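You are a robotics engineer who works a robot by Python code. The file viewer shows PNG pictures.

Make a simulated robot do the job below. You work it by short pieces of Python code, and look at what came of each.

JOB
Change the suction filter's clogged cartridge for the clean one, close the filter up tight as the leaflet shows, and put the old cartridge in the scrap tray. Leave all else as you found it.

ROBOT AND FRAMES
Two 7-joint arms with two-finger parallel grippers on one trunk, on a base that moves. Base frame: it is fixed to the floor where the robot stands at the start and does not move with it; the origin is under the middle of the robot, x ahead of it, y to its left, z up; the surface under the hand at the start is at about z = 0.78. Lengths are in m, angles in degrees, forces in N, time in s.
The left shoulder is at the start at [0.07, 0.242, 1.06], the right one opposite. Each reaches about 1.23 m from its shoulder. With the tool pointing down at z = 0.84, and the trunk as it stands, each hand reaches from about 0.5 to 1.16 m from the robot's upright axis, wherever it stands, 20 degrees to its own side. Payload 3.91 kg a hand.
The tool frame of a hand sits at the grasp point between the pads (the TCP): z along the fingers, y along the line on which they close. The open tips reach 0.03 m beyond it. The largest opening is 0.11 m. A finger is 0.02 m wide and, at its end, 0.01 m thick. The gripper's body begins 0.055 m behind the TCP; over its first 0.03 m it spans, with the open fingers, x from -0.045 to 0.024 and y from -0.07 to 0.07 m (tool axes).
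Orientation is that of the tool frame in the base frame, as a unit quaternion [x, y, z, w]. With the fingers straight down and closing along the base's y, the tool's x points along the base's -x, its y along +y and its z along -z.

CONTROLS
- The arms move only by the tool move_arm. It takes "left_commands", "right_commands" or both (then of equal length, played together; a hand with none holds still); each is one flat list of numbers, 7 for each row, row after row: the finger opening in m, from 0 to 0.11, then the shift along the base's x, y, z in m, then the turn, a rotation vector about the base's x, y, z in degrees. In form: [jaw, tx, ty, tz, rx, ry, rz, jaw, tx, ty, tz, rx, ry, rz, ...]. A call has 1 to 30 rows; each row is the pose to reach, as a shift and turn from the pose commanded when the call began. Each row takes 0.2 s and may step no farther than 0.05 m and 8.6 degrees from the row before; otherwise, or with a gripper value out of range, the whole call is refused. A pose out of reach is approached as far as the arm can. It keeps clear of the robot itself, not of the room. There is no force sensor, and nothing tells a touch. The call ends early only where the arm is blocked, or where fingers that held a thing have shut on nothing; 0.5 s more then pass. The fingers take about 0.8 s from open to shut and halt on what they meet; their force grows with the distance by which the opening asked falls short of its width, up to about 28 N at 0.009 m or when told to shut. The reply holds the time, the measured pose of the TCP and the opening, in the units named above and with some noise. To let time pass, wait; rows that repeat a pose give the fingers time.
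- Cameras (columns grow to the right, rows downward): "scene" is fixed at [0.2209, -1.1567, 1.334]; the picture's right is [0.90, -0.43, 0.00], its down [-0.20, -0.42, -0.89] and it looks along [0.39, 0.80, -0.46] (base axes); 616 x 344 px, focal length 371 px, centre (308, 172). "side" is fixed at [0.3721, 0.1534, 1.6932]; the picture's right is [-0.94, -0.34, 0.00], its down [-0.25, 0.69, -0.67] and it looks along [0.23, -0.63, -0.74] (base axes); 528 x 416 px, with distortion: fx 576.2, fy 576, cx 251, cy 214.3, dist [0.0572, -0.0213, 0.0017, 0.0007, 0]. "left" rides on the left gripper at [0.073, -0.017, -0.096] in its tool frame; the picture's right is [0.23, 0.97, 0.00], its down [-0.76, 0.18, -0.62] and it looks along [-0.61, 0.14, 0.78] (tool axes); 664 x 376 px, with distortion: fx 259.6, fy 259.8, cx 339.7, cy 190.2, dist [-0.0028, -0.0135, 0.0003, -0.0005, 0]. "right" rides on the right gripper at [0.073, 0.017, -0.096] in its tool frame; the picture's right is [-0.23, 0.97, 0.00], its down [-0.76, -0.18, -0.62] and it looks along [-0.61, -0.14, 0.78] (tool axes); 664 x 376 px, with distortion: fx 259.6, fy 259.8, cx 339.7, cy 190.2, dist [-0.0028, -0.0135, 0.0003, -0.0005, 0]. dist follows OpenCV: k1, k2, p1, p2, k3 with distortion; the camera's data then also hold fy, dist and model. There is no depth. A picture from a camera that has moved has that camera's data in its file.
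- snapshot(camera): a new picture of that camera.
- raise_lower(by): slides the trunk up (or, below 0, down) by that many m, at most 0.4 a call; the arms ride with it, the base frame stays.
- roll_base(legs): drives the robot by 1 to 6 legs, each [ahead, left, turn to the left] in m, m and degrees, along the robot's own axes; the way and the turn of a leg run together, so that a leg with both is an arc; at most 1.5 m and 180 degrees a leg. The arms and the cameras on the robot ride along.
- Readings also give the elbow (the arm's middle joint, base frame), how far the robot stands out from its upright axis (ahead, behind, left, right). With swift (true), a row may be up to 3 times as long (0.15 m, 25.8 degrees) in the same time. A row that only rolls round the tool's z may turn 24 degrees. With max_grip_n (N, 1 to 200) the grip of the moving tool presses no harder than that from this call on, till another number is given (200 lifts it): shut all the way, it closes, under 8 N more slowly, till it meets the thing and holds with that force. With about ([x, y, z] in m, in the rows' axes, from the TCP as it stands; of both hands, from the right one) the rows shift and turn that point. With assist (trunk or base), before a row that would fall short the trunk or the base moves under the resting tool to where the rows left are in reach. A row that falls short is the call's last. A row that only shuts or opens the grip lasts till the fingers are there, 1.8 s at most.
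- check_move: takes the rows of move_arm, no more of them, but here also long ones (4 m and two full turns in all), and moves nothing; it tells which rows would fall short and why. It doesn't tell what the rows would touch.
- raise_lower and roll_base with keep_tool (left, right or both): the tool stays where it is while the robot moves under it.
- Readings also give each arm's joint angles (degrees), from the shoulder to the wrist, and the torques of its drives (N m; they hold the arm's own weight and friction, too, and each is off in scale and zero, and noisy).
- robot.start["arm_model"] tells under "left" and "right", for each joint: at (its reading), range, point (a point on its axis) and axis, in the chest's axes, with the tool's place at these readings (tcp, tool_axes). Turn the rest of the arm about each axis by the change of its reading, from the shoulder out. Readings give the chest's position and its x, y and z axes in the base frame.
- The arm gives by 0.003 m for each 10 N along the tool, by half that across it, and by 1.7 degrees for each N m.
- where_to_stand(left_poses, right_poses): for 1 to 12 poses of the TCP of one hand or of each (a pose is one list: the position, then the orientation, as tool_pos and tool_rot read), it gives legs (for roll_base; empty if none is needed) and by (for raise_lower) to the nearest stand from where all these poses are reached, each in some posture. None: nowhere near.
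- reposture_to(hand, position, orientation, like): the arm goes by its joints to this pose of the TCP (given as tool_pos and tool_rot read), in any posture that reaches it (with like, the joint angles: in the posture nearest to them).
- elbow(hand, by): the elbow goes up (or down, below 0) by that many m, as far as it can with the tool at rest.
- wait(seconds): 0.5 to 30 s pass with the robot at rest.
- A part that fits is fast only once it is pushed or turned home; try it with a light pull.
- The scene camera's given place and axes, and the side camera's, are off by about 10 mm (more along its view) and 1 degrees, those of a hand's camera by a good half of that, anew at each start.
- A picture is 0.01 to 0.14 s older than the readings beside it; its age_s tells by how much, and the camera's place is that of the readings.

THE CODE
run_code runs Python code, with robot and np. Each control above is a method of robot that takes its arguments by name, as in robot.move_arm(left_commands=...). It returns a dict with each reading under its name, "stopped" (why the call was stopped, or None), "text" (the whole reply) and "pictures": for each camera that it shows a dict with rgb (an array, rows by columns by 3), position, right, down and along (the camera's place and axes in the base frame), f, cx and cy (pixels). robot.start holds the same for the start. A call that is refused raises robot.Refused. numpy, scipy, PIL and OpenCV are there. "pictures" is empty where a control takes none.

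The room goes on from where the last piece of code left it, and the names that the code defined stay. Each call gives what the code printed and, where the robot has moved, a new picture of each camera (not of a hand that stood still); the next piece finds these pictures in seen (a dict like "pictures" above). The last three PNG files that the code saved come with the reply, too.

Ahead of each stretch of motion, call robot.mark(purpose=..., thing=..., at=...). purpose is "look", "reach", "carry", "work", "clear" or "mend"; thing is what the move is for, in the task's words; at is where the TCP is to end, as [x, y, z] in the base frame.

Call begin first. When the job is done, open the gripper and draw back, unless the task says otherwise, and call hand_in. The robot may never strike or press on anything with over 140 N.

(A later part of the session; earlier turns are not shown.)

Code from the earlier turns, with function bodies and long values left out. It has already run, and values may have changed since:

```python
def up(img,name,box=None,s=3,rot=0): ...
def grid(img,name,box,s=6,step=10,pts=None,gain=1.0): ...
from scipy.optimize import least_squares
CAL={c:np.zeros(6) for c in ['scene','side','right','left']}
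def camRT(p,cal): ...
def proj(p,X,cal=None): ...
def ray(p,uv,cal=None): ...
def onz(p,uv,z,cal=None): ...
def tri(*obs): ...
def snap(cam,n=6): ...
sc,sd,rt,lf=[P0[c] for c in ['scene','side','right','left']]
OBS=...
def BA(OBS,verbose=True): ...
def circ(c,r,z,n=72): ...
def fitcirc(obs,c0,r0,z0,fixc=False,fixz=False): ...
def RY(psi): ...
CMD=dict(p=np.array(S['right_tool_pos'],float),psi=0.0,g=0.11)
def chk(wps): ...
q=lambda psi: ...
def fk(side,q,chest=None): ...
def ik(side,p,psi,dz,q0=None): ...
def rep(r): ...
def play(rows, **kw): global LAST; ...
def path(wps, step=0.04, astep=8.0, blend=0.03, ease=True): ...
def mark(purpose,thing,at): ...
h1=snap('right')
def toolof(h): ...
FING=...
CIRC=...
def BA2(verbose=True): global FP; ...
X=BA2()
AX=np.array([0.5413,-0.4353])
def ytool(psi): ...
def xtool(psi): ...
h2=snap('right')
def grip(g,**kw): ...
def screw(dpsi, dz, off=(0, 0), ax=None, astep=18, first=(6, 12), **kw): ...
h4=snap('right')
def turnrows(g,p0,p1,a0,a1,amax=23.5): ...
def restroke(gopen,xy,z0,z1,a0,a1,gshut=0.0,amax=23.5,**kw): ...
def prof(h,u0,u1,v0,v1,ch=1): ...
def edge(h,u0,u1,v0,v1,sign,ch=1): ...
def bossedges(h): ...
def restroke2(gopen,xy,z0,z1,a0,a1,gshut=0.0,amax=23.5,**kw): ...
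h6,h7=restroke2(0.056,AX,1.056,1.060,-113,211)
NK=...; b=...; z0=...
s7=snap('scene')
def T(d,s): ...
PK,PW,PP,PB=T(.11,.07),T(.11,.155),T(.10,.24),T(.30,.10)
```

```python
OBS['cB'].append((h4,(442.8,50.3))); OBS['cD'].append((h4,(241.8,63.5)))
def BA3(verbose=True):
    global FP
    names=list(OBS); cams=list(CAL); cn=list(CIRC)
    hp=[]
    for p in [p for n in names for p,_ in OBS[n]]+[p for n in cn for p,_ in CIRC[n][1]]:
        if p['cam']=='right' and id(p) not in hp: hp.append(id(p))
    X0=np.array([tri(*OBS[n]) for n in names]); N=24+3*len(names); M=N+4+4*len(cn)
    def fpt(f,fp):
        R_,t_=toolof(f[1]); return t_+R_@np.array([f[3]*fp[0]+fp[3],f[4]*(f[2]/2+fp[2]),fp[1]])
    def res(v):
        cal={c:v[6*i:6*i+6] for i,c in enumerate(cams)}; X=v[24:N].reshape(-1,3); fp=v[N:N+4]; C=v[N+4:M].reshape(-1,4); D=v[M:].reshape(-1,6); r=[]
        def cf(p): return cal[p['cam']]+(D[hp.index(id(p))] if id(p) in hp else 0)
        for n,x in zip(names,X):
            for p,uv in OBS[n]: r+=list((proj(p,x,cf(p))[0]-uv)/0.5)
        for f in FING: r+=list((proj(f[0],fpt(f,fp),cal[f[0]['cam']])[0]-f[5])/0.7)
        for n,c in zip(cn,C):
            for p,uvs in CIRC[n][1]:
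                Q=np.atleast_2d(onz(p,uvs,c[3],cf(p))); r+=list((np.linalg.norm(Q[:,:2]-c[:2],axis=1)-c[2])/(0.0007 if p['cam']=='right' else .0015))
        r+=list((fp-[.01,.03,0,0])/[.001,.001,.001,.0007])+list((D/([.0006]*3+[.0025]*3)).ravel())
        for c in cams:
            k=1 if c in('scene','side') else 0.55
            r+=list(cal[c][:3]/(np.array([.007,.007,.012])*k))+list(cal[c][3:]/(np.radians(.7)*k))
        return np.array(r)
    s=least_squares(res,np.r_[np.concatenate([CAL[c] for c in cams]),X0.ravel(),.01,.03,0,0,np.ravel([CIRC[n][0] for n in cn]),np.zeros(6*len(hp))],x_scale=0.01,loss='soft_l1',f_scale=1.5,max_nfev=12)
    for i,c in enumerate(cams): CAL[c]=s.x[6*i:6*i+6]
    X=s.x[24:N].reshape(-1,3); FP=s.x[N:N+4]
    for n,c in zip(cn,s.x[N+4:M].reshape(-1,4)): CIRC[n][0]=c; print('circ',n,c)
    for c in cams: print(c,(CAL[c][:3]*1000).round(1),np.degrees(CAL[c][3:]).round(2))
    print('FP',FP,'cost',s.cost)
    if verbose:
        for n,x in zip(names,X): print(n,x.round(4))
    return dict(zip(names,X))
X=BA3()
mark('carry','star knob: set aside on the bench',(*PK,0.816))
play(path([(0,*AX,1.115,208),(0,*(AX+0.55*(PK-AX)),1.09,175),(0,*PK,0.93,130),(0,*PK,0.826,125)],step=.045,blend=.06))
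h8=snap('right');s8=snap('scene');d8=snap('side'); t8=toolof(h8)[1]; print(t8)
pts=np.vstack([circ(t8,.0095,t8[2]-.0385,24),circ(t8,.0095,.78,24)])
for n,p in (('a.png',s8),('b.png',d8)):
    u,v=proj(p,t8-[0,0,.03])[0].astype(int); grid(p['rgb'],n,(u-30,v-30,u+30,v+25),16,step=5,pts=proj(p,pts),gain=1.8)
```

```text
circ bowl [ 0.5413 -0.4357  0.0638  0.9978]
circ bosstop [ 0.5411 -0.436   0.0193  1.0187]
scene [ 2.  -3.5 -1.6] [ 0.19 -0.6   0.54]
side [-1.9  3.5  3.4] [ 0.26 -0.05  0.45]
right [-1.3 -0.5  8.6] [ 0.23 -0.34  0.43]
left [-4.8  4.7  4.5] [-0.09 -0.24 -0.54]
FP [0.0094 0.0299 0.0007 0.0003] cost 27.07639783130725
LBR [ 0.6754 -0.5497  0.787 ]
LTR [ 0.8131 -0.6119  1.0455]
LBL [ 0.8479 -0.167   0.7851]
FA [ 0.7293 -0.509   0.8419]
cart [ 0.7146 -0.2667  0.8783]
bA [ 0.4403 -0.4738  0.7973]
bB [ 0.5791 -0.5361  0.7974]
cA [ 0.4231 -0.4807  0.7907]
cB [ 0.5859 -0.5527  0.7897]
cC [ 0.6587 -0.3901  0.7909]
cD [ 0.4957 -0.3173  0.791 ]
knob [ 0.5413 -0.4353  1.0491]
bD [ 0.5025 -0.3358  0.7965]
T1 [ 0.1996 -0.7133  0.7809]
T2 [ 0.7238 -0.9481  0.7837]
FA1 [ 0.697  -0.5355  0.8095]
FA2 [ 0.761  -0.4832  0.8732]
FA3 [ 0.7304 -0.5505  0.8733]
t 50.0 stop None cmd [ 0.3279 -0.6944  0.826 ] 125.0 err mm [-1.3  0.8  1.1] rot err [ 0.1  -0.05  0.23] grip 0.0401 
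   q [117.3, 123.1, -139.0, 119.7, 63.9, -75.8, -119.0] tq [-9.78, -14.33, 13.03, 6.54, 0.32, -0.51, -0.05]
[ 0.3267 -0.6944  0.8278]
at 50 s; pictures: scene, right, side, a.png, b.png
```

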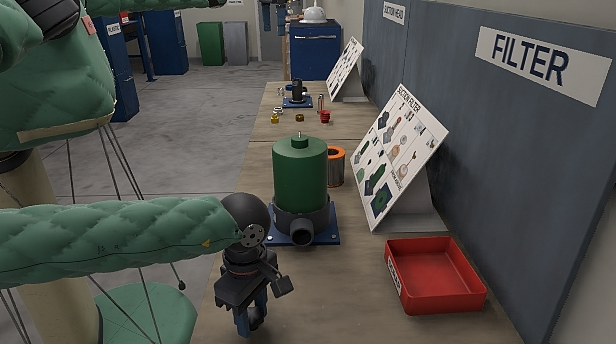

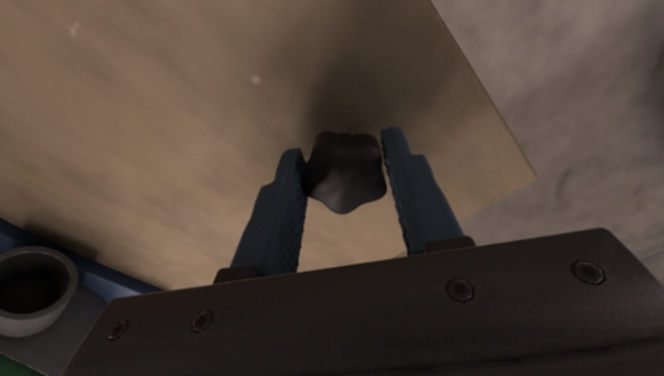

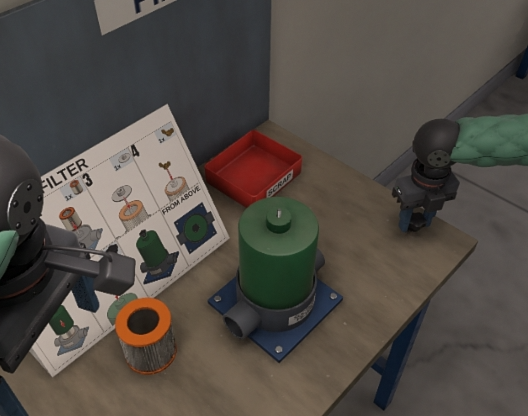

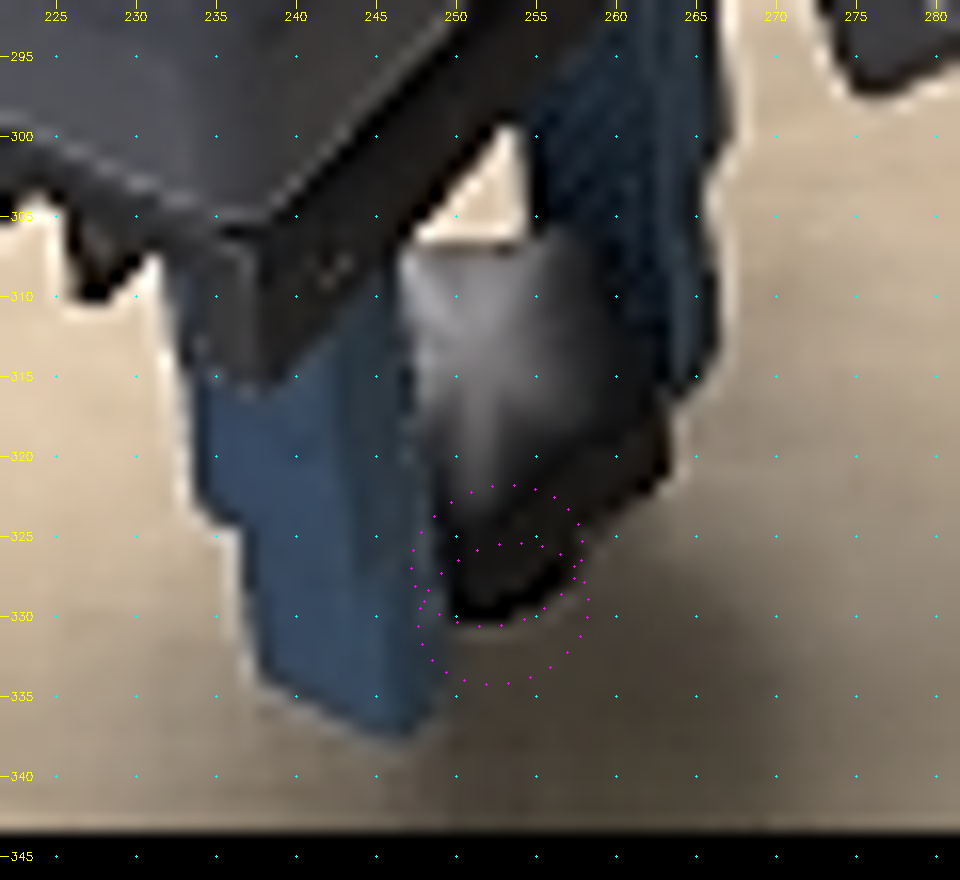

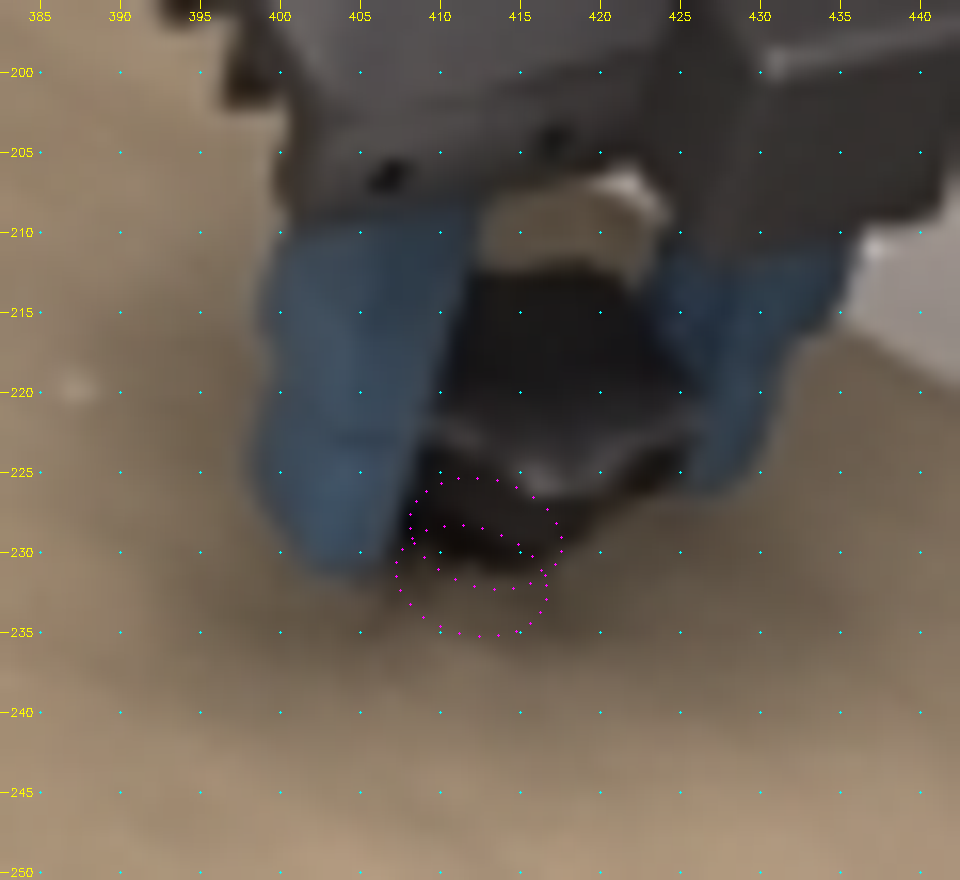

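```python
print(LAST['right_elbow'],LAST['chest position'])
play([(0,*PK,0.820,125),(0,*PK,0.8162,125)])
h9=snap('right'); print(toolof(h9)[1])
grid(s8['rgb'],'a.png',(280,118,320,155),22,step=5,pts=proj(sc,np.c_[np.tile(AX,(7,1)),np.linspace(1.0,1.06,7)]),gain=1.3)
grid(d8['rgb'],'b.png',(258,195,298,238),20,step=5,pts=proj(sd,np.c_[np.tile(AX,(7,1)),np.linspace(1.0,1.06,7)]),gain=1.5)
```

```text
[-0.158, -0.7104, 1.1596] [0.0069, -0.0057, 1.3073]
t 50.6 stop None cmd [ 0.3279 -0.6944  0.8162] 125.0 err mm [-1.3  0.7  1.8] rot err [ 0.26 -0.    0.23] grip 0.0401 
   q [117.4, 122.6, -140.3, 119.1, 63.5, -74.6, -118.7] tq [-9.71, -14.04, 13.52, 7.54, 0.18, -0.36, 0.06]
[ 0.3264 -0.6932  0.8176]
at 51 s; pictures: scene, right, side, a.png, b.png
```

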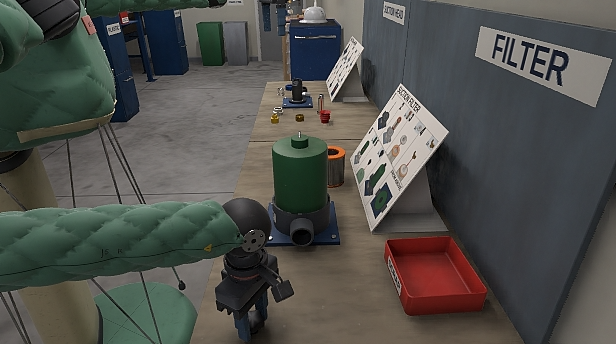

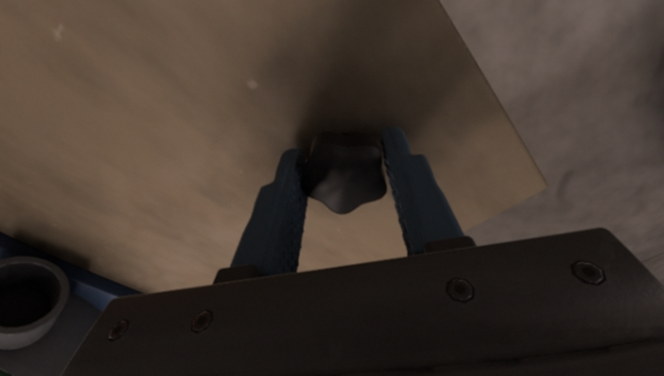

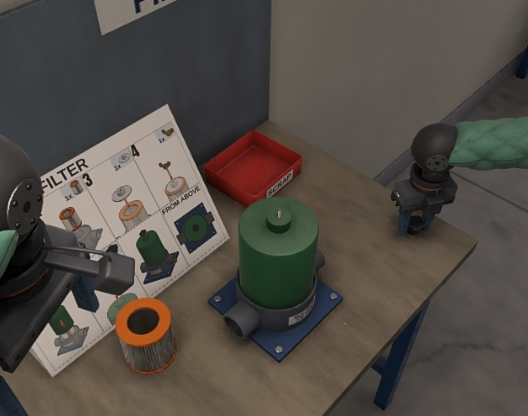

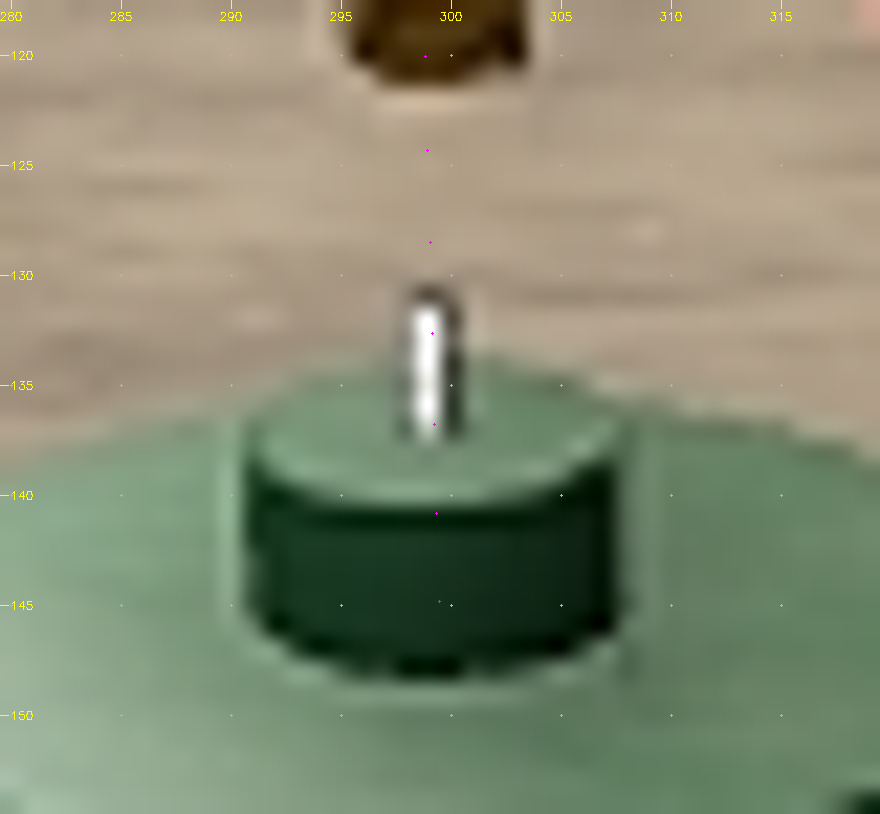

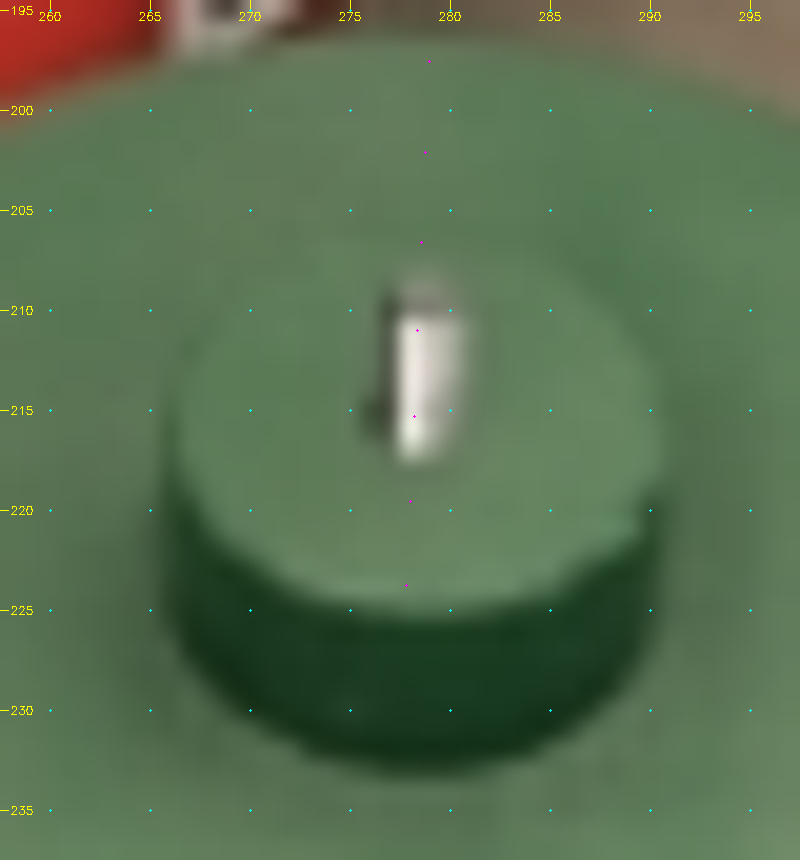

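```python
def blob(p,uv,r=5):
    u,v=np.round(uv).astype(int); a=p['rgb'][v-r:v+r+1,u-r:u+r+1].mean(2); a=a-np.median(a); a=np.clip(a-0.4*a.max(),0,None)
    yy,xx=np.mgrid[-r:r+1,-r:r+1]; return (u+(a*xx).sum()/a.sum(),v+(a*yy).sum()/a.sum())
o=[(sd,blob(sd,(387.3,219.8))),(h8,blob(h8,(255.5,79),8)),(h9,blob(h9,(252,84.5),8))]
x=tri(*o); print(x,[u for _,u in o],proj(sc,x),proj(h4,x),proj(h1,x))
o+=[(sc,blob(sc,proj(sc,x)[0],3))]
x=tri(*o); print(x,[(proj(p,x)[0]-u).round(1) for p,u in o])
o2=[(sd,blob(sd,(347,213))),(h8,blob(h8,(74,29),9)),(h9,blob(h9,(57,33),9))]
print(tri(*o2), proj(sd,onz(h8,o2[1][1],.781)))
print(edge(h8,337,345,205,220,1),edge(h9,337,345,205,220,1))
```

```text
[ 0.3796 -0.7092  0.781 ] [(np.float64(387.30222416048844), np.float64(219.9834278238116)), (np.float64(255.43222392246875), np.float64(79.08342897220096)), (np.float64(251.7716681915218), np.float64(83.85294297041781))] [[283.3688 324.8137]] [[455.9044 196.7037]] [[371.6718 210.3473]]
[ 0.3796 -0.7094  0.7804] [array([0.3, 0.3]), array([ 0.3, -0.6]), array([-1.5, -2. ]), array([-0.2, -0.4])]
[ 0.463  -0.7012  0.7802] [[348.0292 213.0151]]
213.6875 213.68442292171105
at 51 s; pictures: none, as the robot has not moved
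```

```python
mark('clear','star knob',(*PK,0.9))
play([(0,*PK,0.8155,125),(0.058,*PK,0.8155,125)])
KPOSE=dict(CMD); h10=snap('right'); print(edge(h10,337,345,205,220,1))
grid(h10['rgb'],'a.png',(250,70,450,230),5,gain=2.5)
mark('reach','bowl of the suction filter',(*AX,1.031))
play(path([(0.058,*PK,0.93,122),(0.06,*(AX+0.55*(PK-AX)),1.10,80),(0.06,*AX,1.12,42),(0.06,*AX,1.0305,40)],step=.045,blend=.05))
h11=snap('right'); print(toolof(h11)[1]); s11=snap('scene'); d11=snap('side')
grid(h11['rgb'],'b.png',(220,20,480,240),5,pts=proj(h11,np.vstack([circ(AX,.0638,.9978),circ(AX,.0193,1.0187),circ(AX,.003,1.0335,12)])),gain=1.6)
grid(s11['rgb'],'c.png',(220,290,290,344),14,step=5,gain=1.6)
```

```text
t 51.3 stop None cmd [ 0.3279 -0.6944  0.8155] 125.0 err mm [-2.2  1.   2.8] rot err [ 0.26 -0.    0.23] grip 0.0581 
   q [117.4, 122.5, -140.2, 119.0, 63.6, -74.7, -118.7] tq [-10.08, -14.94, 13.15, 6.7, 0.25, -0.49, 0.09]
211.43846153846152
t 54.8 stop None cmd [ 0.5413 -0.4353  1.0305] 40.0 err mm [-1.8  0.9  1.1] rot err [-0.08  0.22 -0.01] grip 0.0581 
   q [113.3, 81.5, -125.7, 130.8, 83.9, -78.3, 8.9] tq [24.79, -9.76, 14.57, 1.08, 0.3, -0.24, -0.13]
[ 0.5389 -0.4347  1.0333]
at 55 s; pictures: scene, right, side, a.png, b.png, c.png
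```

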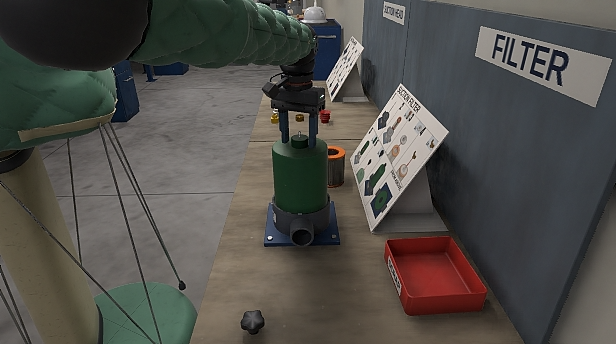

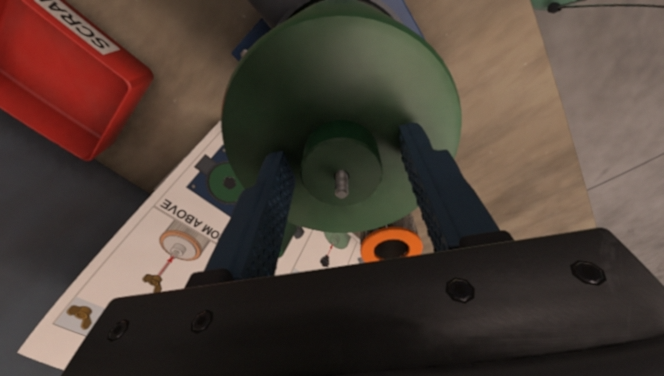

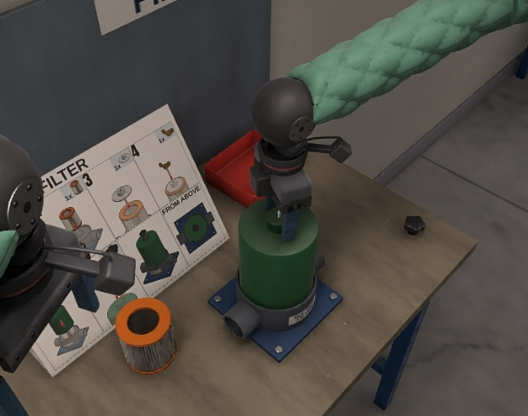

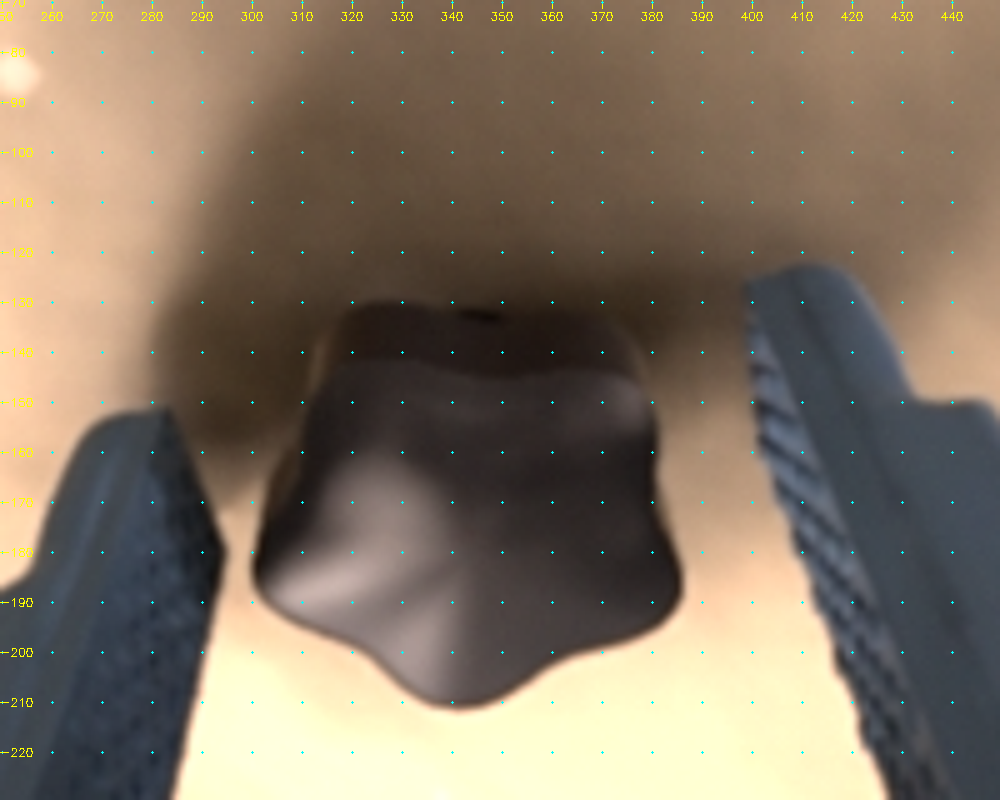

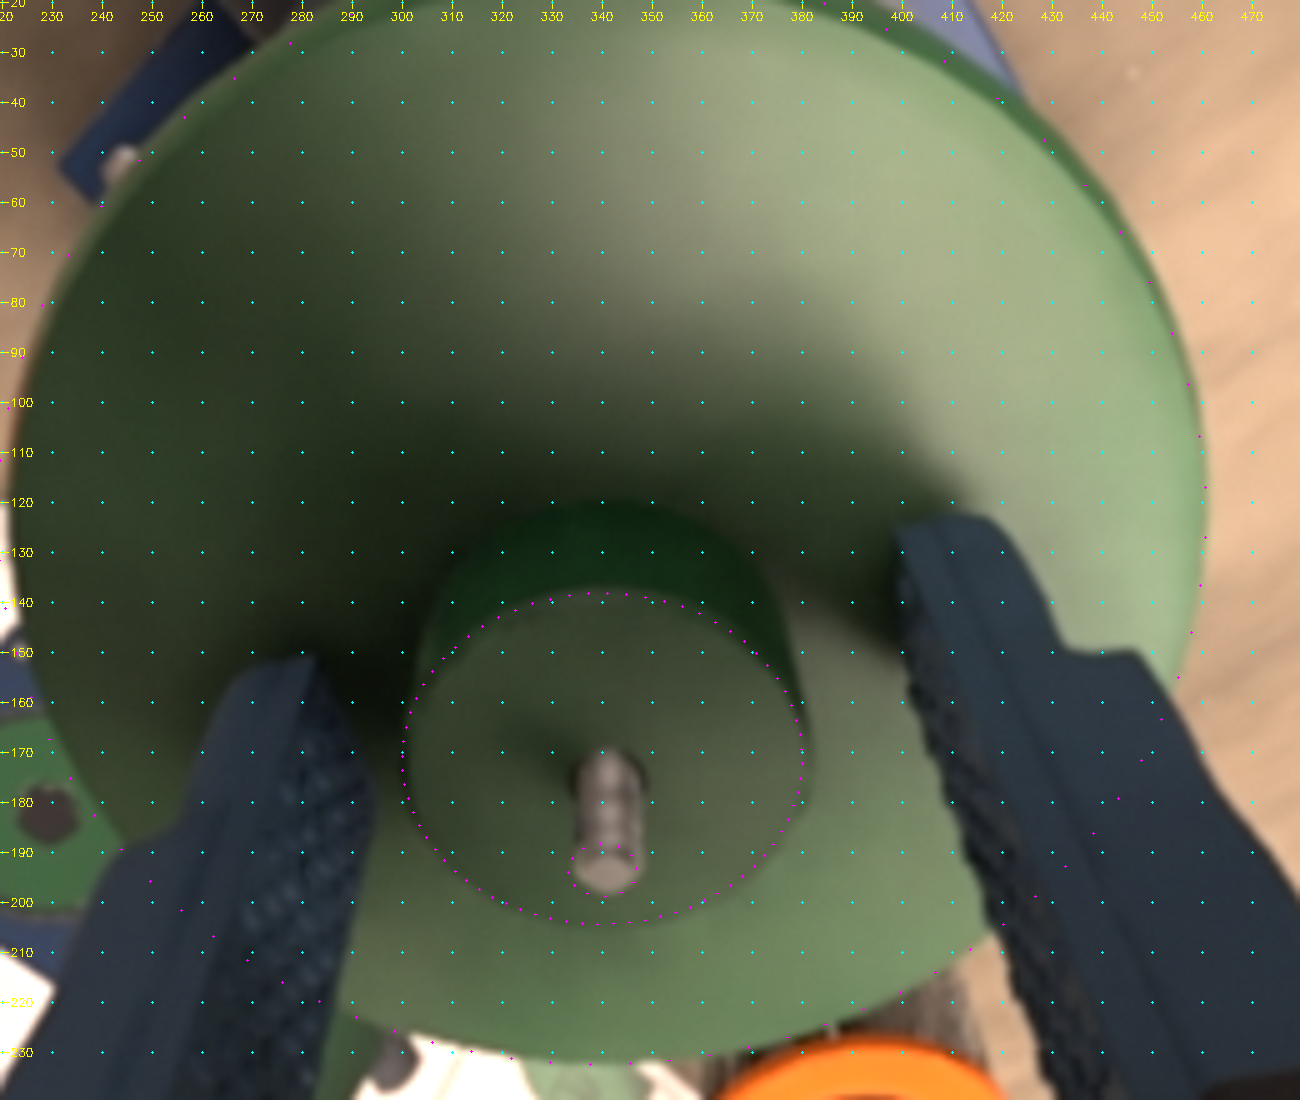

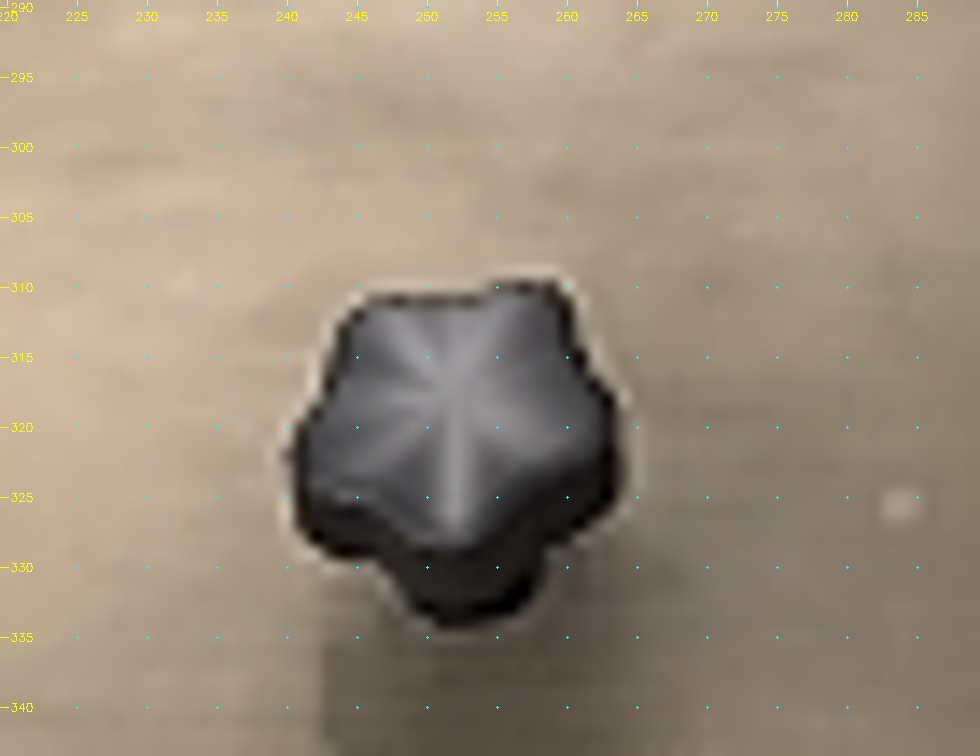

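```python
def intool(h,uv,zt):
    R_,t_=toolof(h); t,d=ray(h,uv); t=R_.T@(t-t_); d=d@R_; return (t+d*((zt-t[2])/d[:,2])[:,None]).squeeze()
print(intool(h11,(341,194),0.0),intool(h11,(341.3,175.5),0.0146))
BX=AX+[0.0017,-0.0007]
play([(0.058,*BX,1.0305,40),(0,*BX,1.0305,40)])
BPOSE0=dict(CMD); h12=snap('right'); s12=snap('scene'); d12=snap('side'); print(toolof(h12)[1])
mark('carry','bowl: lift off and set aside',(*PB,0.97))
play([(0,*BX,z,40) for z in (1.034,1.042,1.055,1.075,1.10)])
h13=snap('right'); s13=snap('scene'); d13=snap('side'); print(toolof(h13)[1])
grid(h12['rgb'],'a.png',(270,110,420,240),7,gain=2)
grid(h13['rgb'],'b.png',(270,110,420,240),7,gain=2)
grid(s13['rgb'],'c.png',(250,80,360,250),7,gain=1.5)
```

```text
[-0.002  -0.0017  0.    ] [-0.0023 -0.0016  0.0146]
t 56.1 stop None cmd [ 0.543  -0.436   1.0305] 40.0 err mm [-0.9  0.3  3.2] rot err [0.07 0.15 0.13] grip 0.0397 
   q [113.2, 81.4, -125.4, 130.4, 84.0, -78.2, 8.6] tq [26.42, -9.4, 15.76, 0.03, 0.01, -0.22, -0.08]
[ 0.5413 -0.4361  1.0337]
t 57.4 stop None cmd [ 0.543 -0.436  1.1  ] 40.0 err mm [-1.2  2.3  3.2] rot err [0.11 0.04 0.13] grip 0.0397 
   q [116.6, 82.4, -119.6, 131.3, 90.0, -85.2, 8.0] tq [26.05, -12.87, 16.55, -0.39, 0.21, -0.31, 0.04]
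[ 0.5427 -0.4352  1.1038]
at 57 s; pictures: scene, right, side, a.png, b.png, c.png
```

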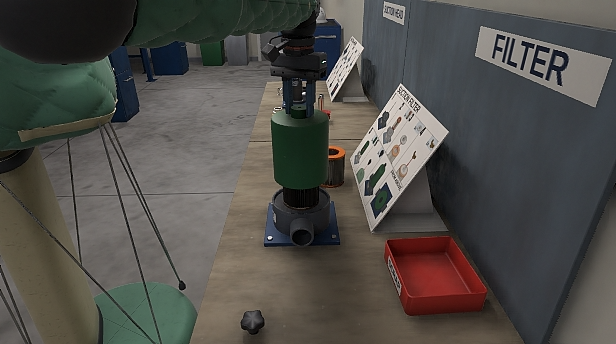

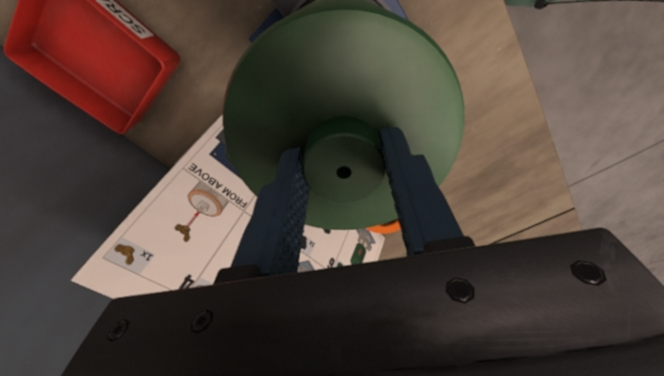

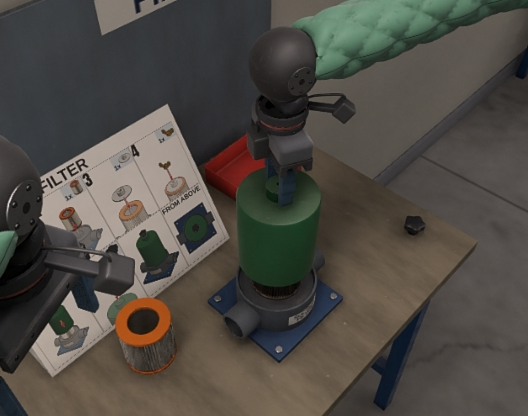

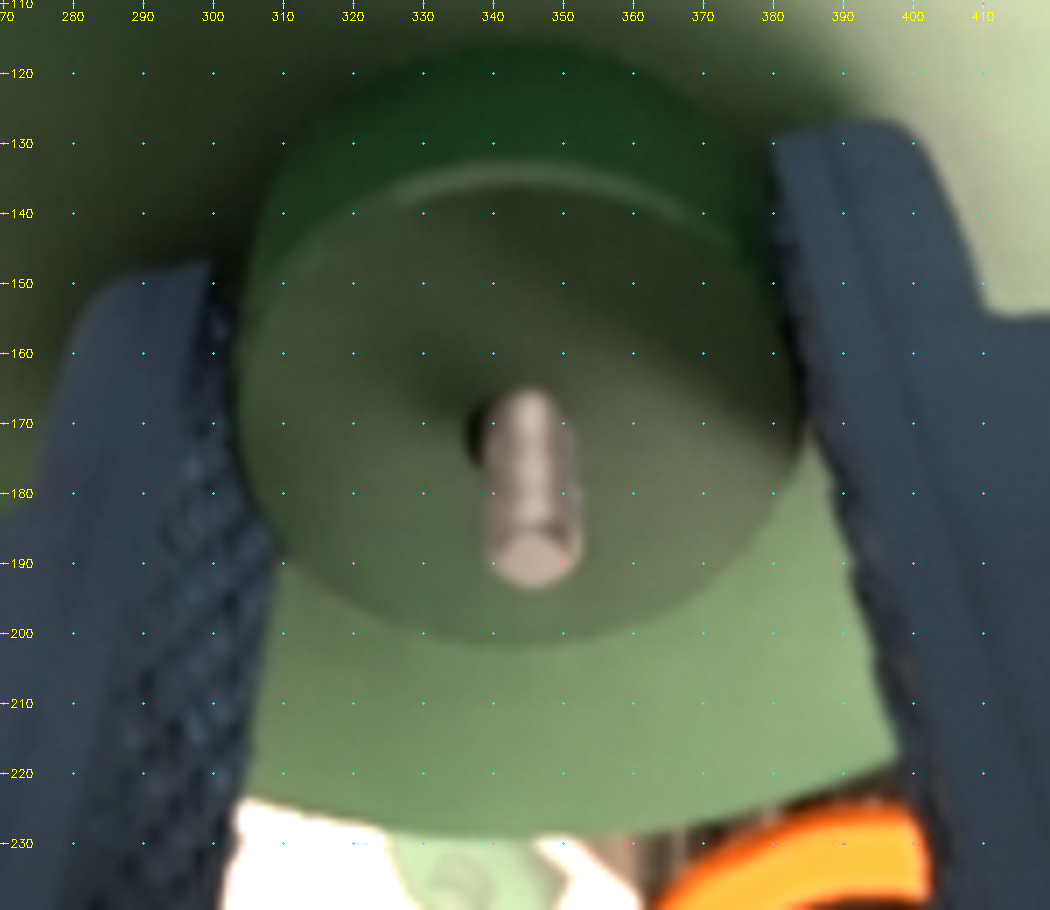

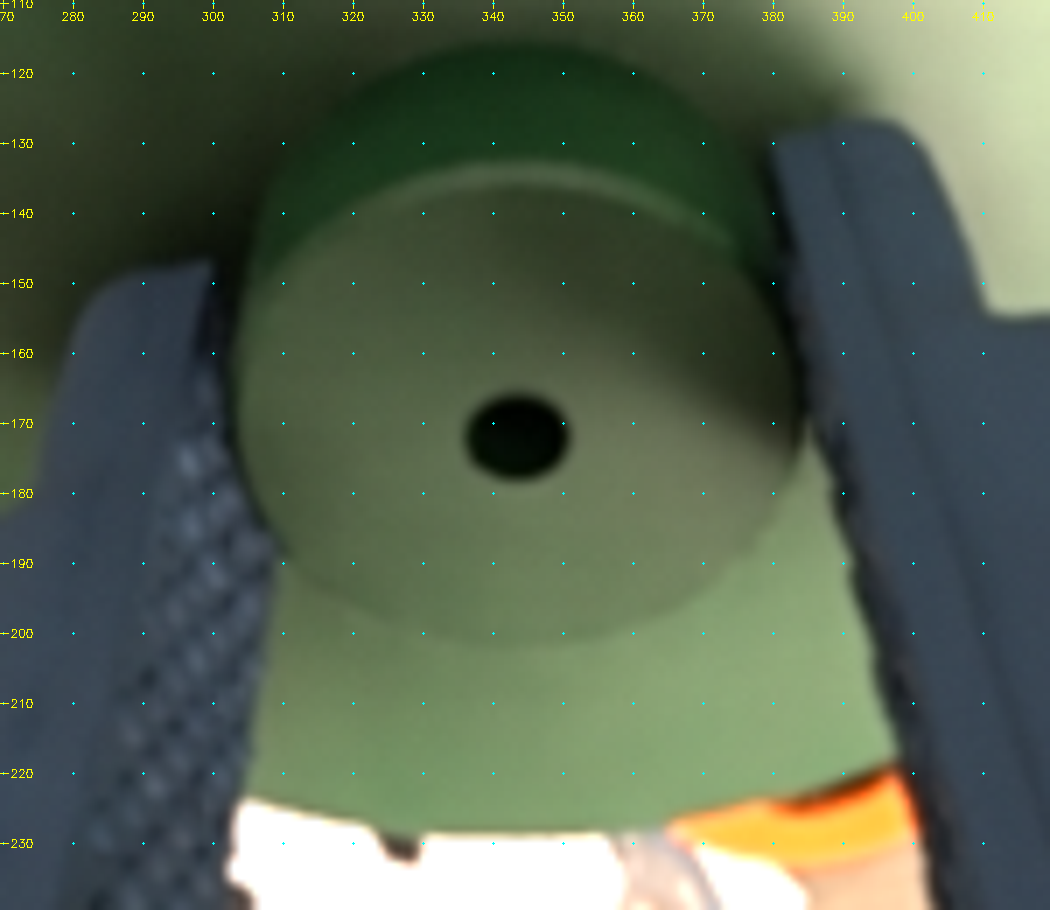

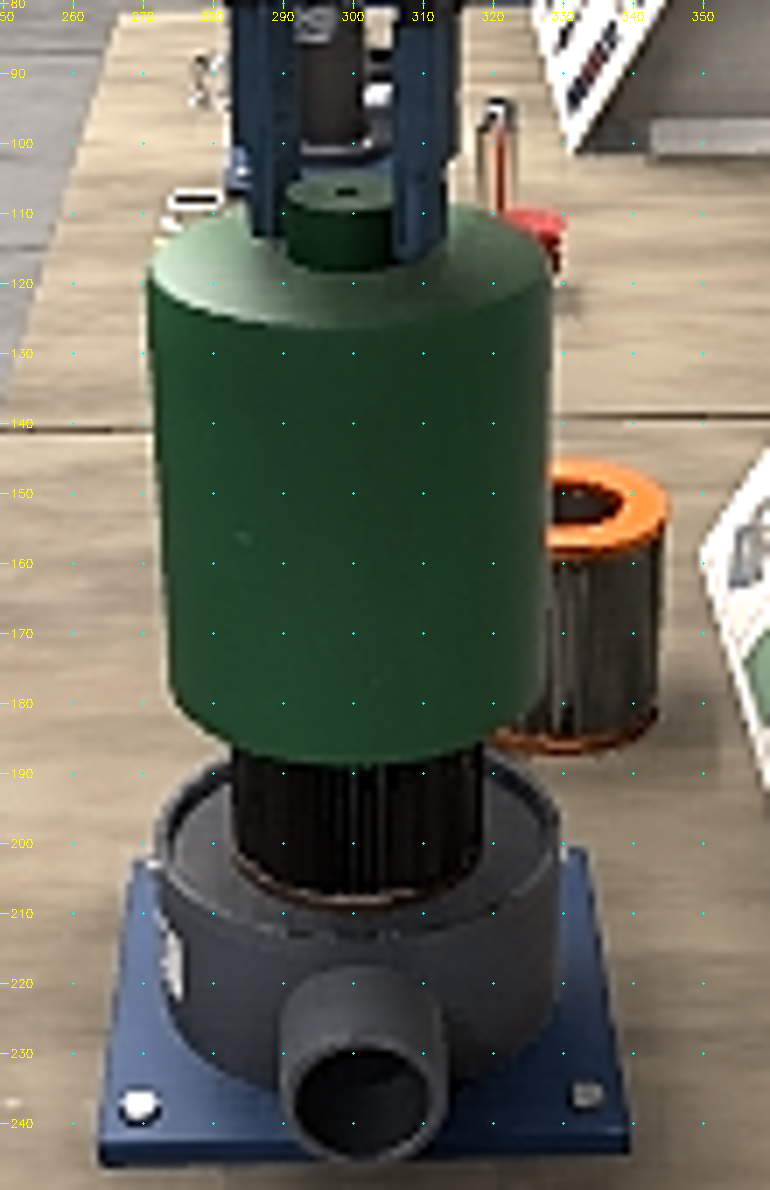

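```python
t13=toolof(h13)[1]
def zfit(p,uv,c,r,near=True):
    # height at which the ray through uv meets the cylinder (c,r)
    t,d=ray(p,uv); d=d[0]; o=t[:2]-c[:2]; a=d[:2]@d[:2]; b=2*o@d[:2]; cc=o@o-r*r; s=(-b+(-1 if near else 1)*np.sqrt(max(0,b*b-4*a*cc)))/(2*a); return t[2]+s*d[2]
zb=zfit(s13,(300,188.8),t13,.064); zc=zfit(s13,(300.5,209.2),AX,.045); print('bowl bottom',zb,'below TCP',t13[2]-zb,'cartridge bottom',zc)
BD=t13[2]-zb
zl=1.0335+BD+0.025
chk([((*BX,zl+.02),40),((*PB,zl),-10),((*PB,.78+BD),-30)])
```

```text
bowl bottom 0.9196618106587257 below TCP 0.18415504438488617 cartridge bottom 0.8531374592399663
every row is in reach
at 57 s; pictures: scene, side
```

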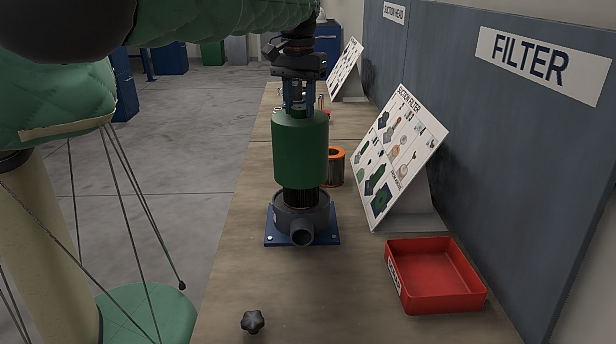

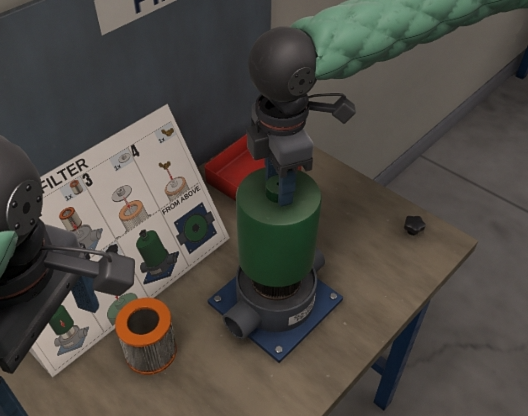

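```python
PB=T(.295,.10)
mark('carry','bowl: lift off and set aside',(*PB,0.963))
play(path([(0,*(AX+[.0005,-.0005]),1.275,38),(0,*(AX+.45*(PB-AX)),1.255,15),(0,*PB,1.09,-18),(0,*PB,0.969,-20)],step=.04,blend=.04))
h14=snap('right'); s14=snap('scene',10); d14=snap('side',10); t14=toolof(h14)[1]; print(t14)
axp=np.c_[np.tile(AX,(21,1)),np.linspace(.85,1.05,21)]
grid(s14['rgb'],'a.png',(265,120,335,220),11,step=5,pts=proj(sc,axp),gain=1.3)
grid(d14['rgb'],'b.png',(235,195,320,315),10,step=5,pts=proj(sd,axp),gain=1.5)
grid(h14['rgb'],'c.png',(270,110,420,240),5,gain=2)
```

```text
t 61.6 stop None cmd [ 0.5093 -0.7417  0.969 ] -20.0 err mm [-3.1  3.8  4. ] rot err [-0.19  0.27  0.08] grip 0.0397 
   q [114.5, 101.5, -125.8, 109.0, 81.2, -80.4, 29.8] tq [13.27, -15.82, 18.13, 1.78, 0.36, -0.29, -0.02]
[ 0.5078 -0.7394  0.9728]
at 62 s; pictures: scene, right, side, a.png, b.png, c.png
```

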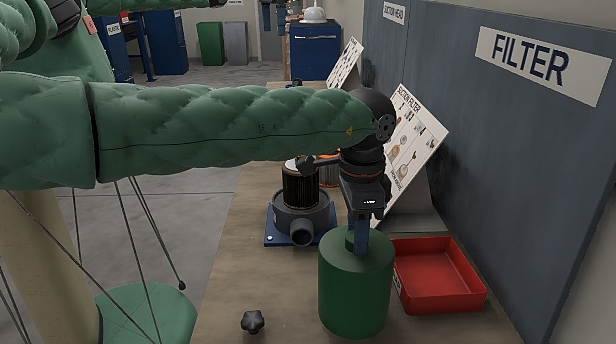

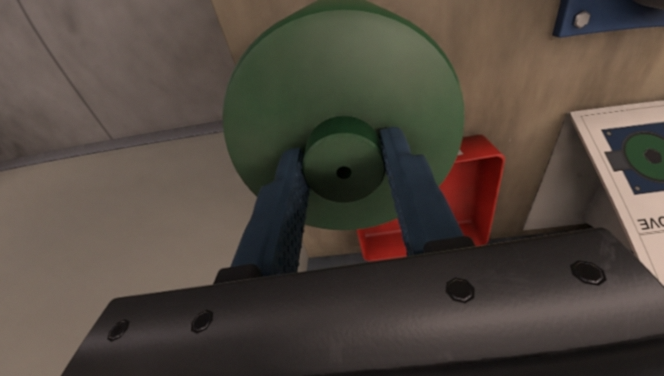

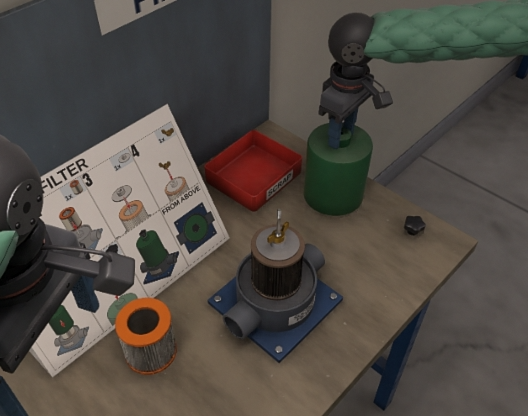

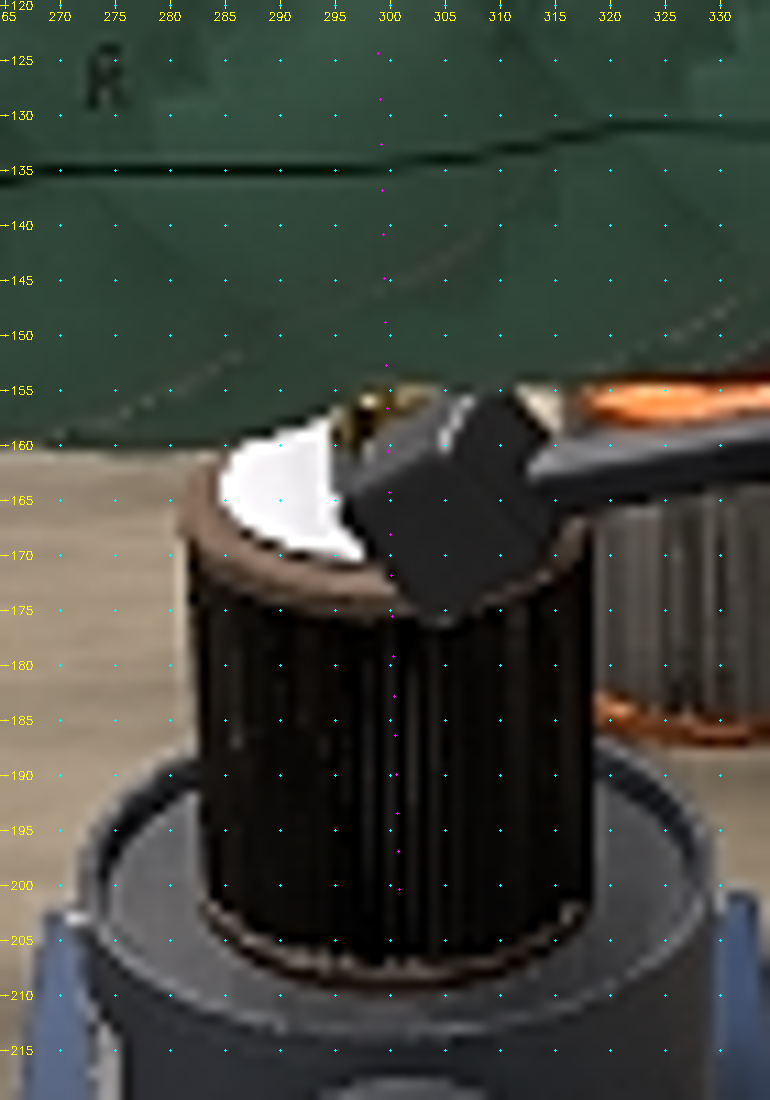

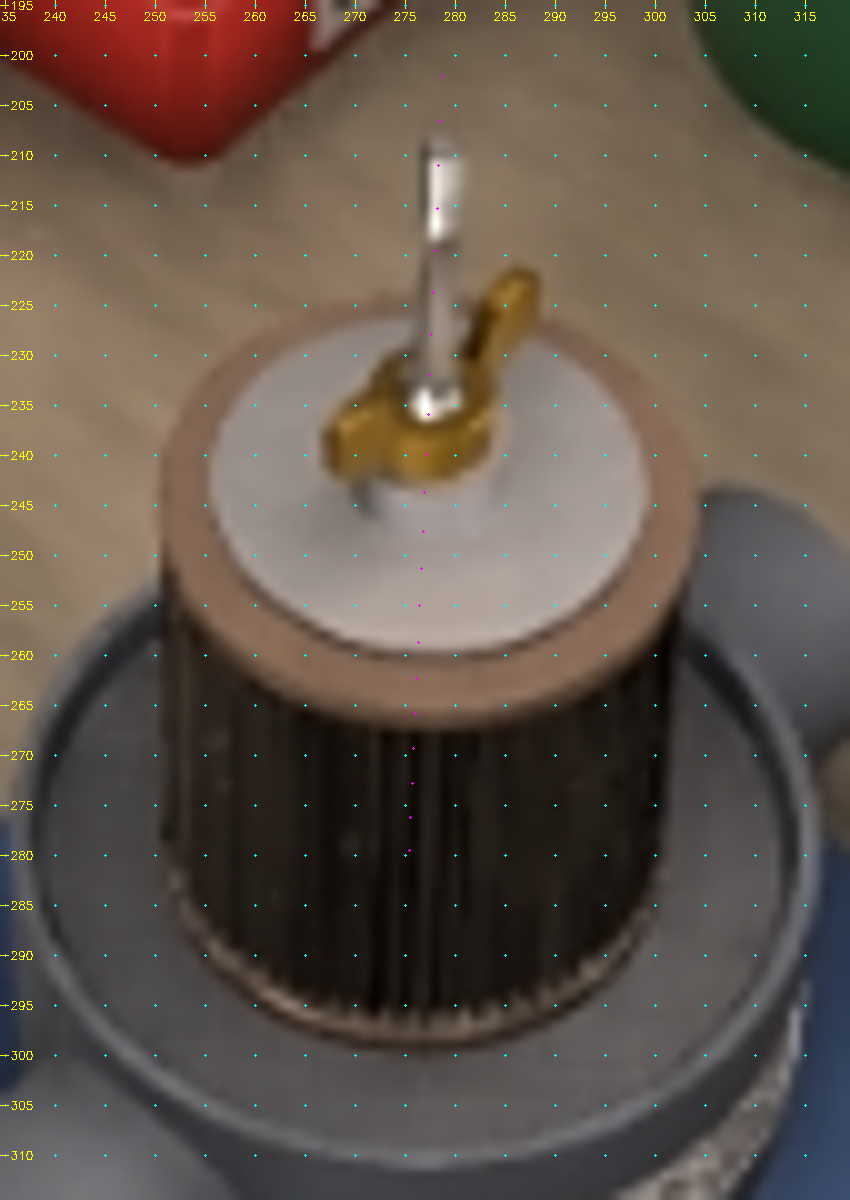

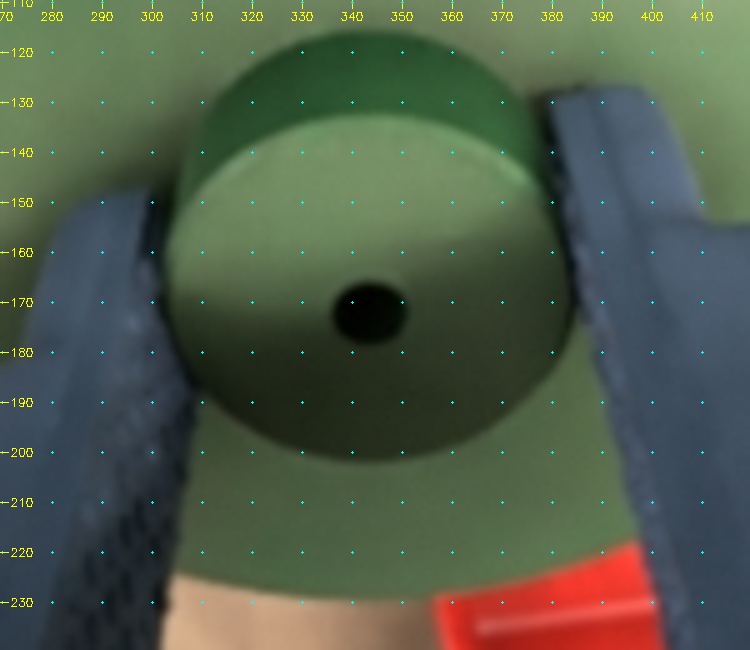

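```python
play([(0,*PB,0.9635,-20),(0,*PB,0.9595,-20)])
h15=snap('right'); print(toolof(h15)[1])
W=onz(d14,[(286.7,222.3),(268.6,237.3)],0.986); print(W,W.mean(0),np.linalg.norm(W[1]-W[0]),np.degrees(np.arctan2(*(W[1]-W[0])[[1,0]])))
```

```text
t 62.5 stop None cmd [ 0.5093 -0.7417  0.9595] -20.0 err mm [-2.7  3.2  2.7] rot err [-0.07  0.25  0.08] grip 0.0397 
   q [111.0, 100.6, -124.2, 108.4, 81.7, -78.2, 29.8] tq [12.0, -13.61, 16.77, 1.55, 0.16, -0.26, 0.07]
[ 0.5082 -0.7396  0.9643]
[[ 0.532  -0.4552  0.986 ]
 [ 0.5498 -0.4149  0.986 ]] [ 0.5409 -0.4351  0.986 ] 0.04399363449583785 66.1570198631317
at 62 s; pictures: scene, right, side
```

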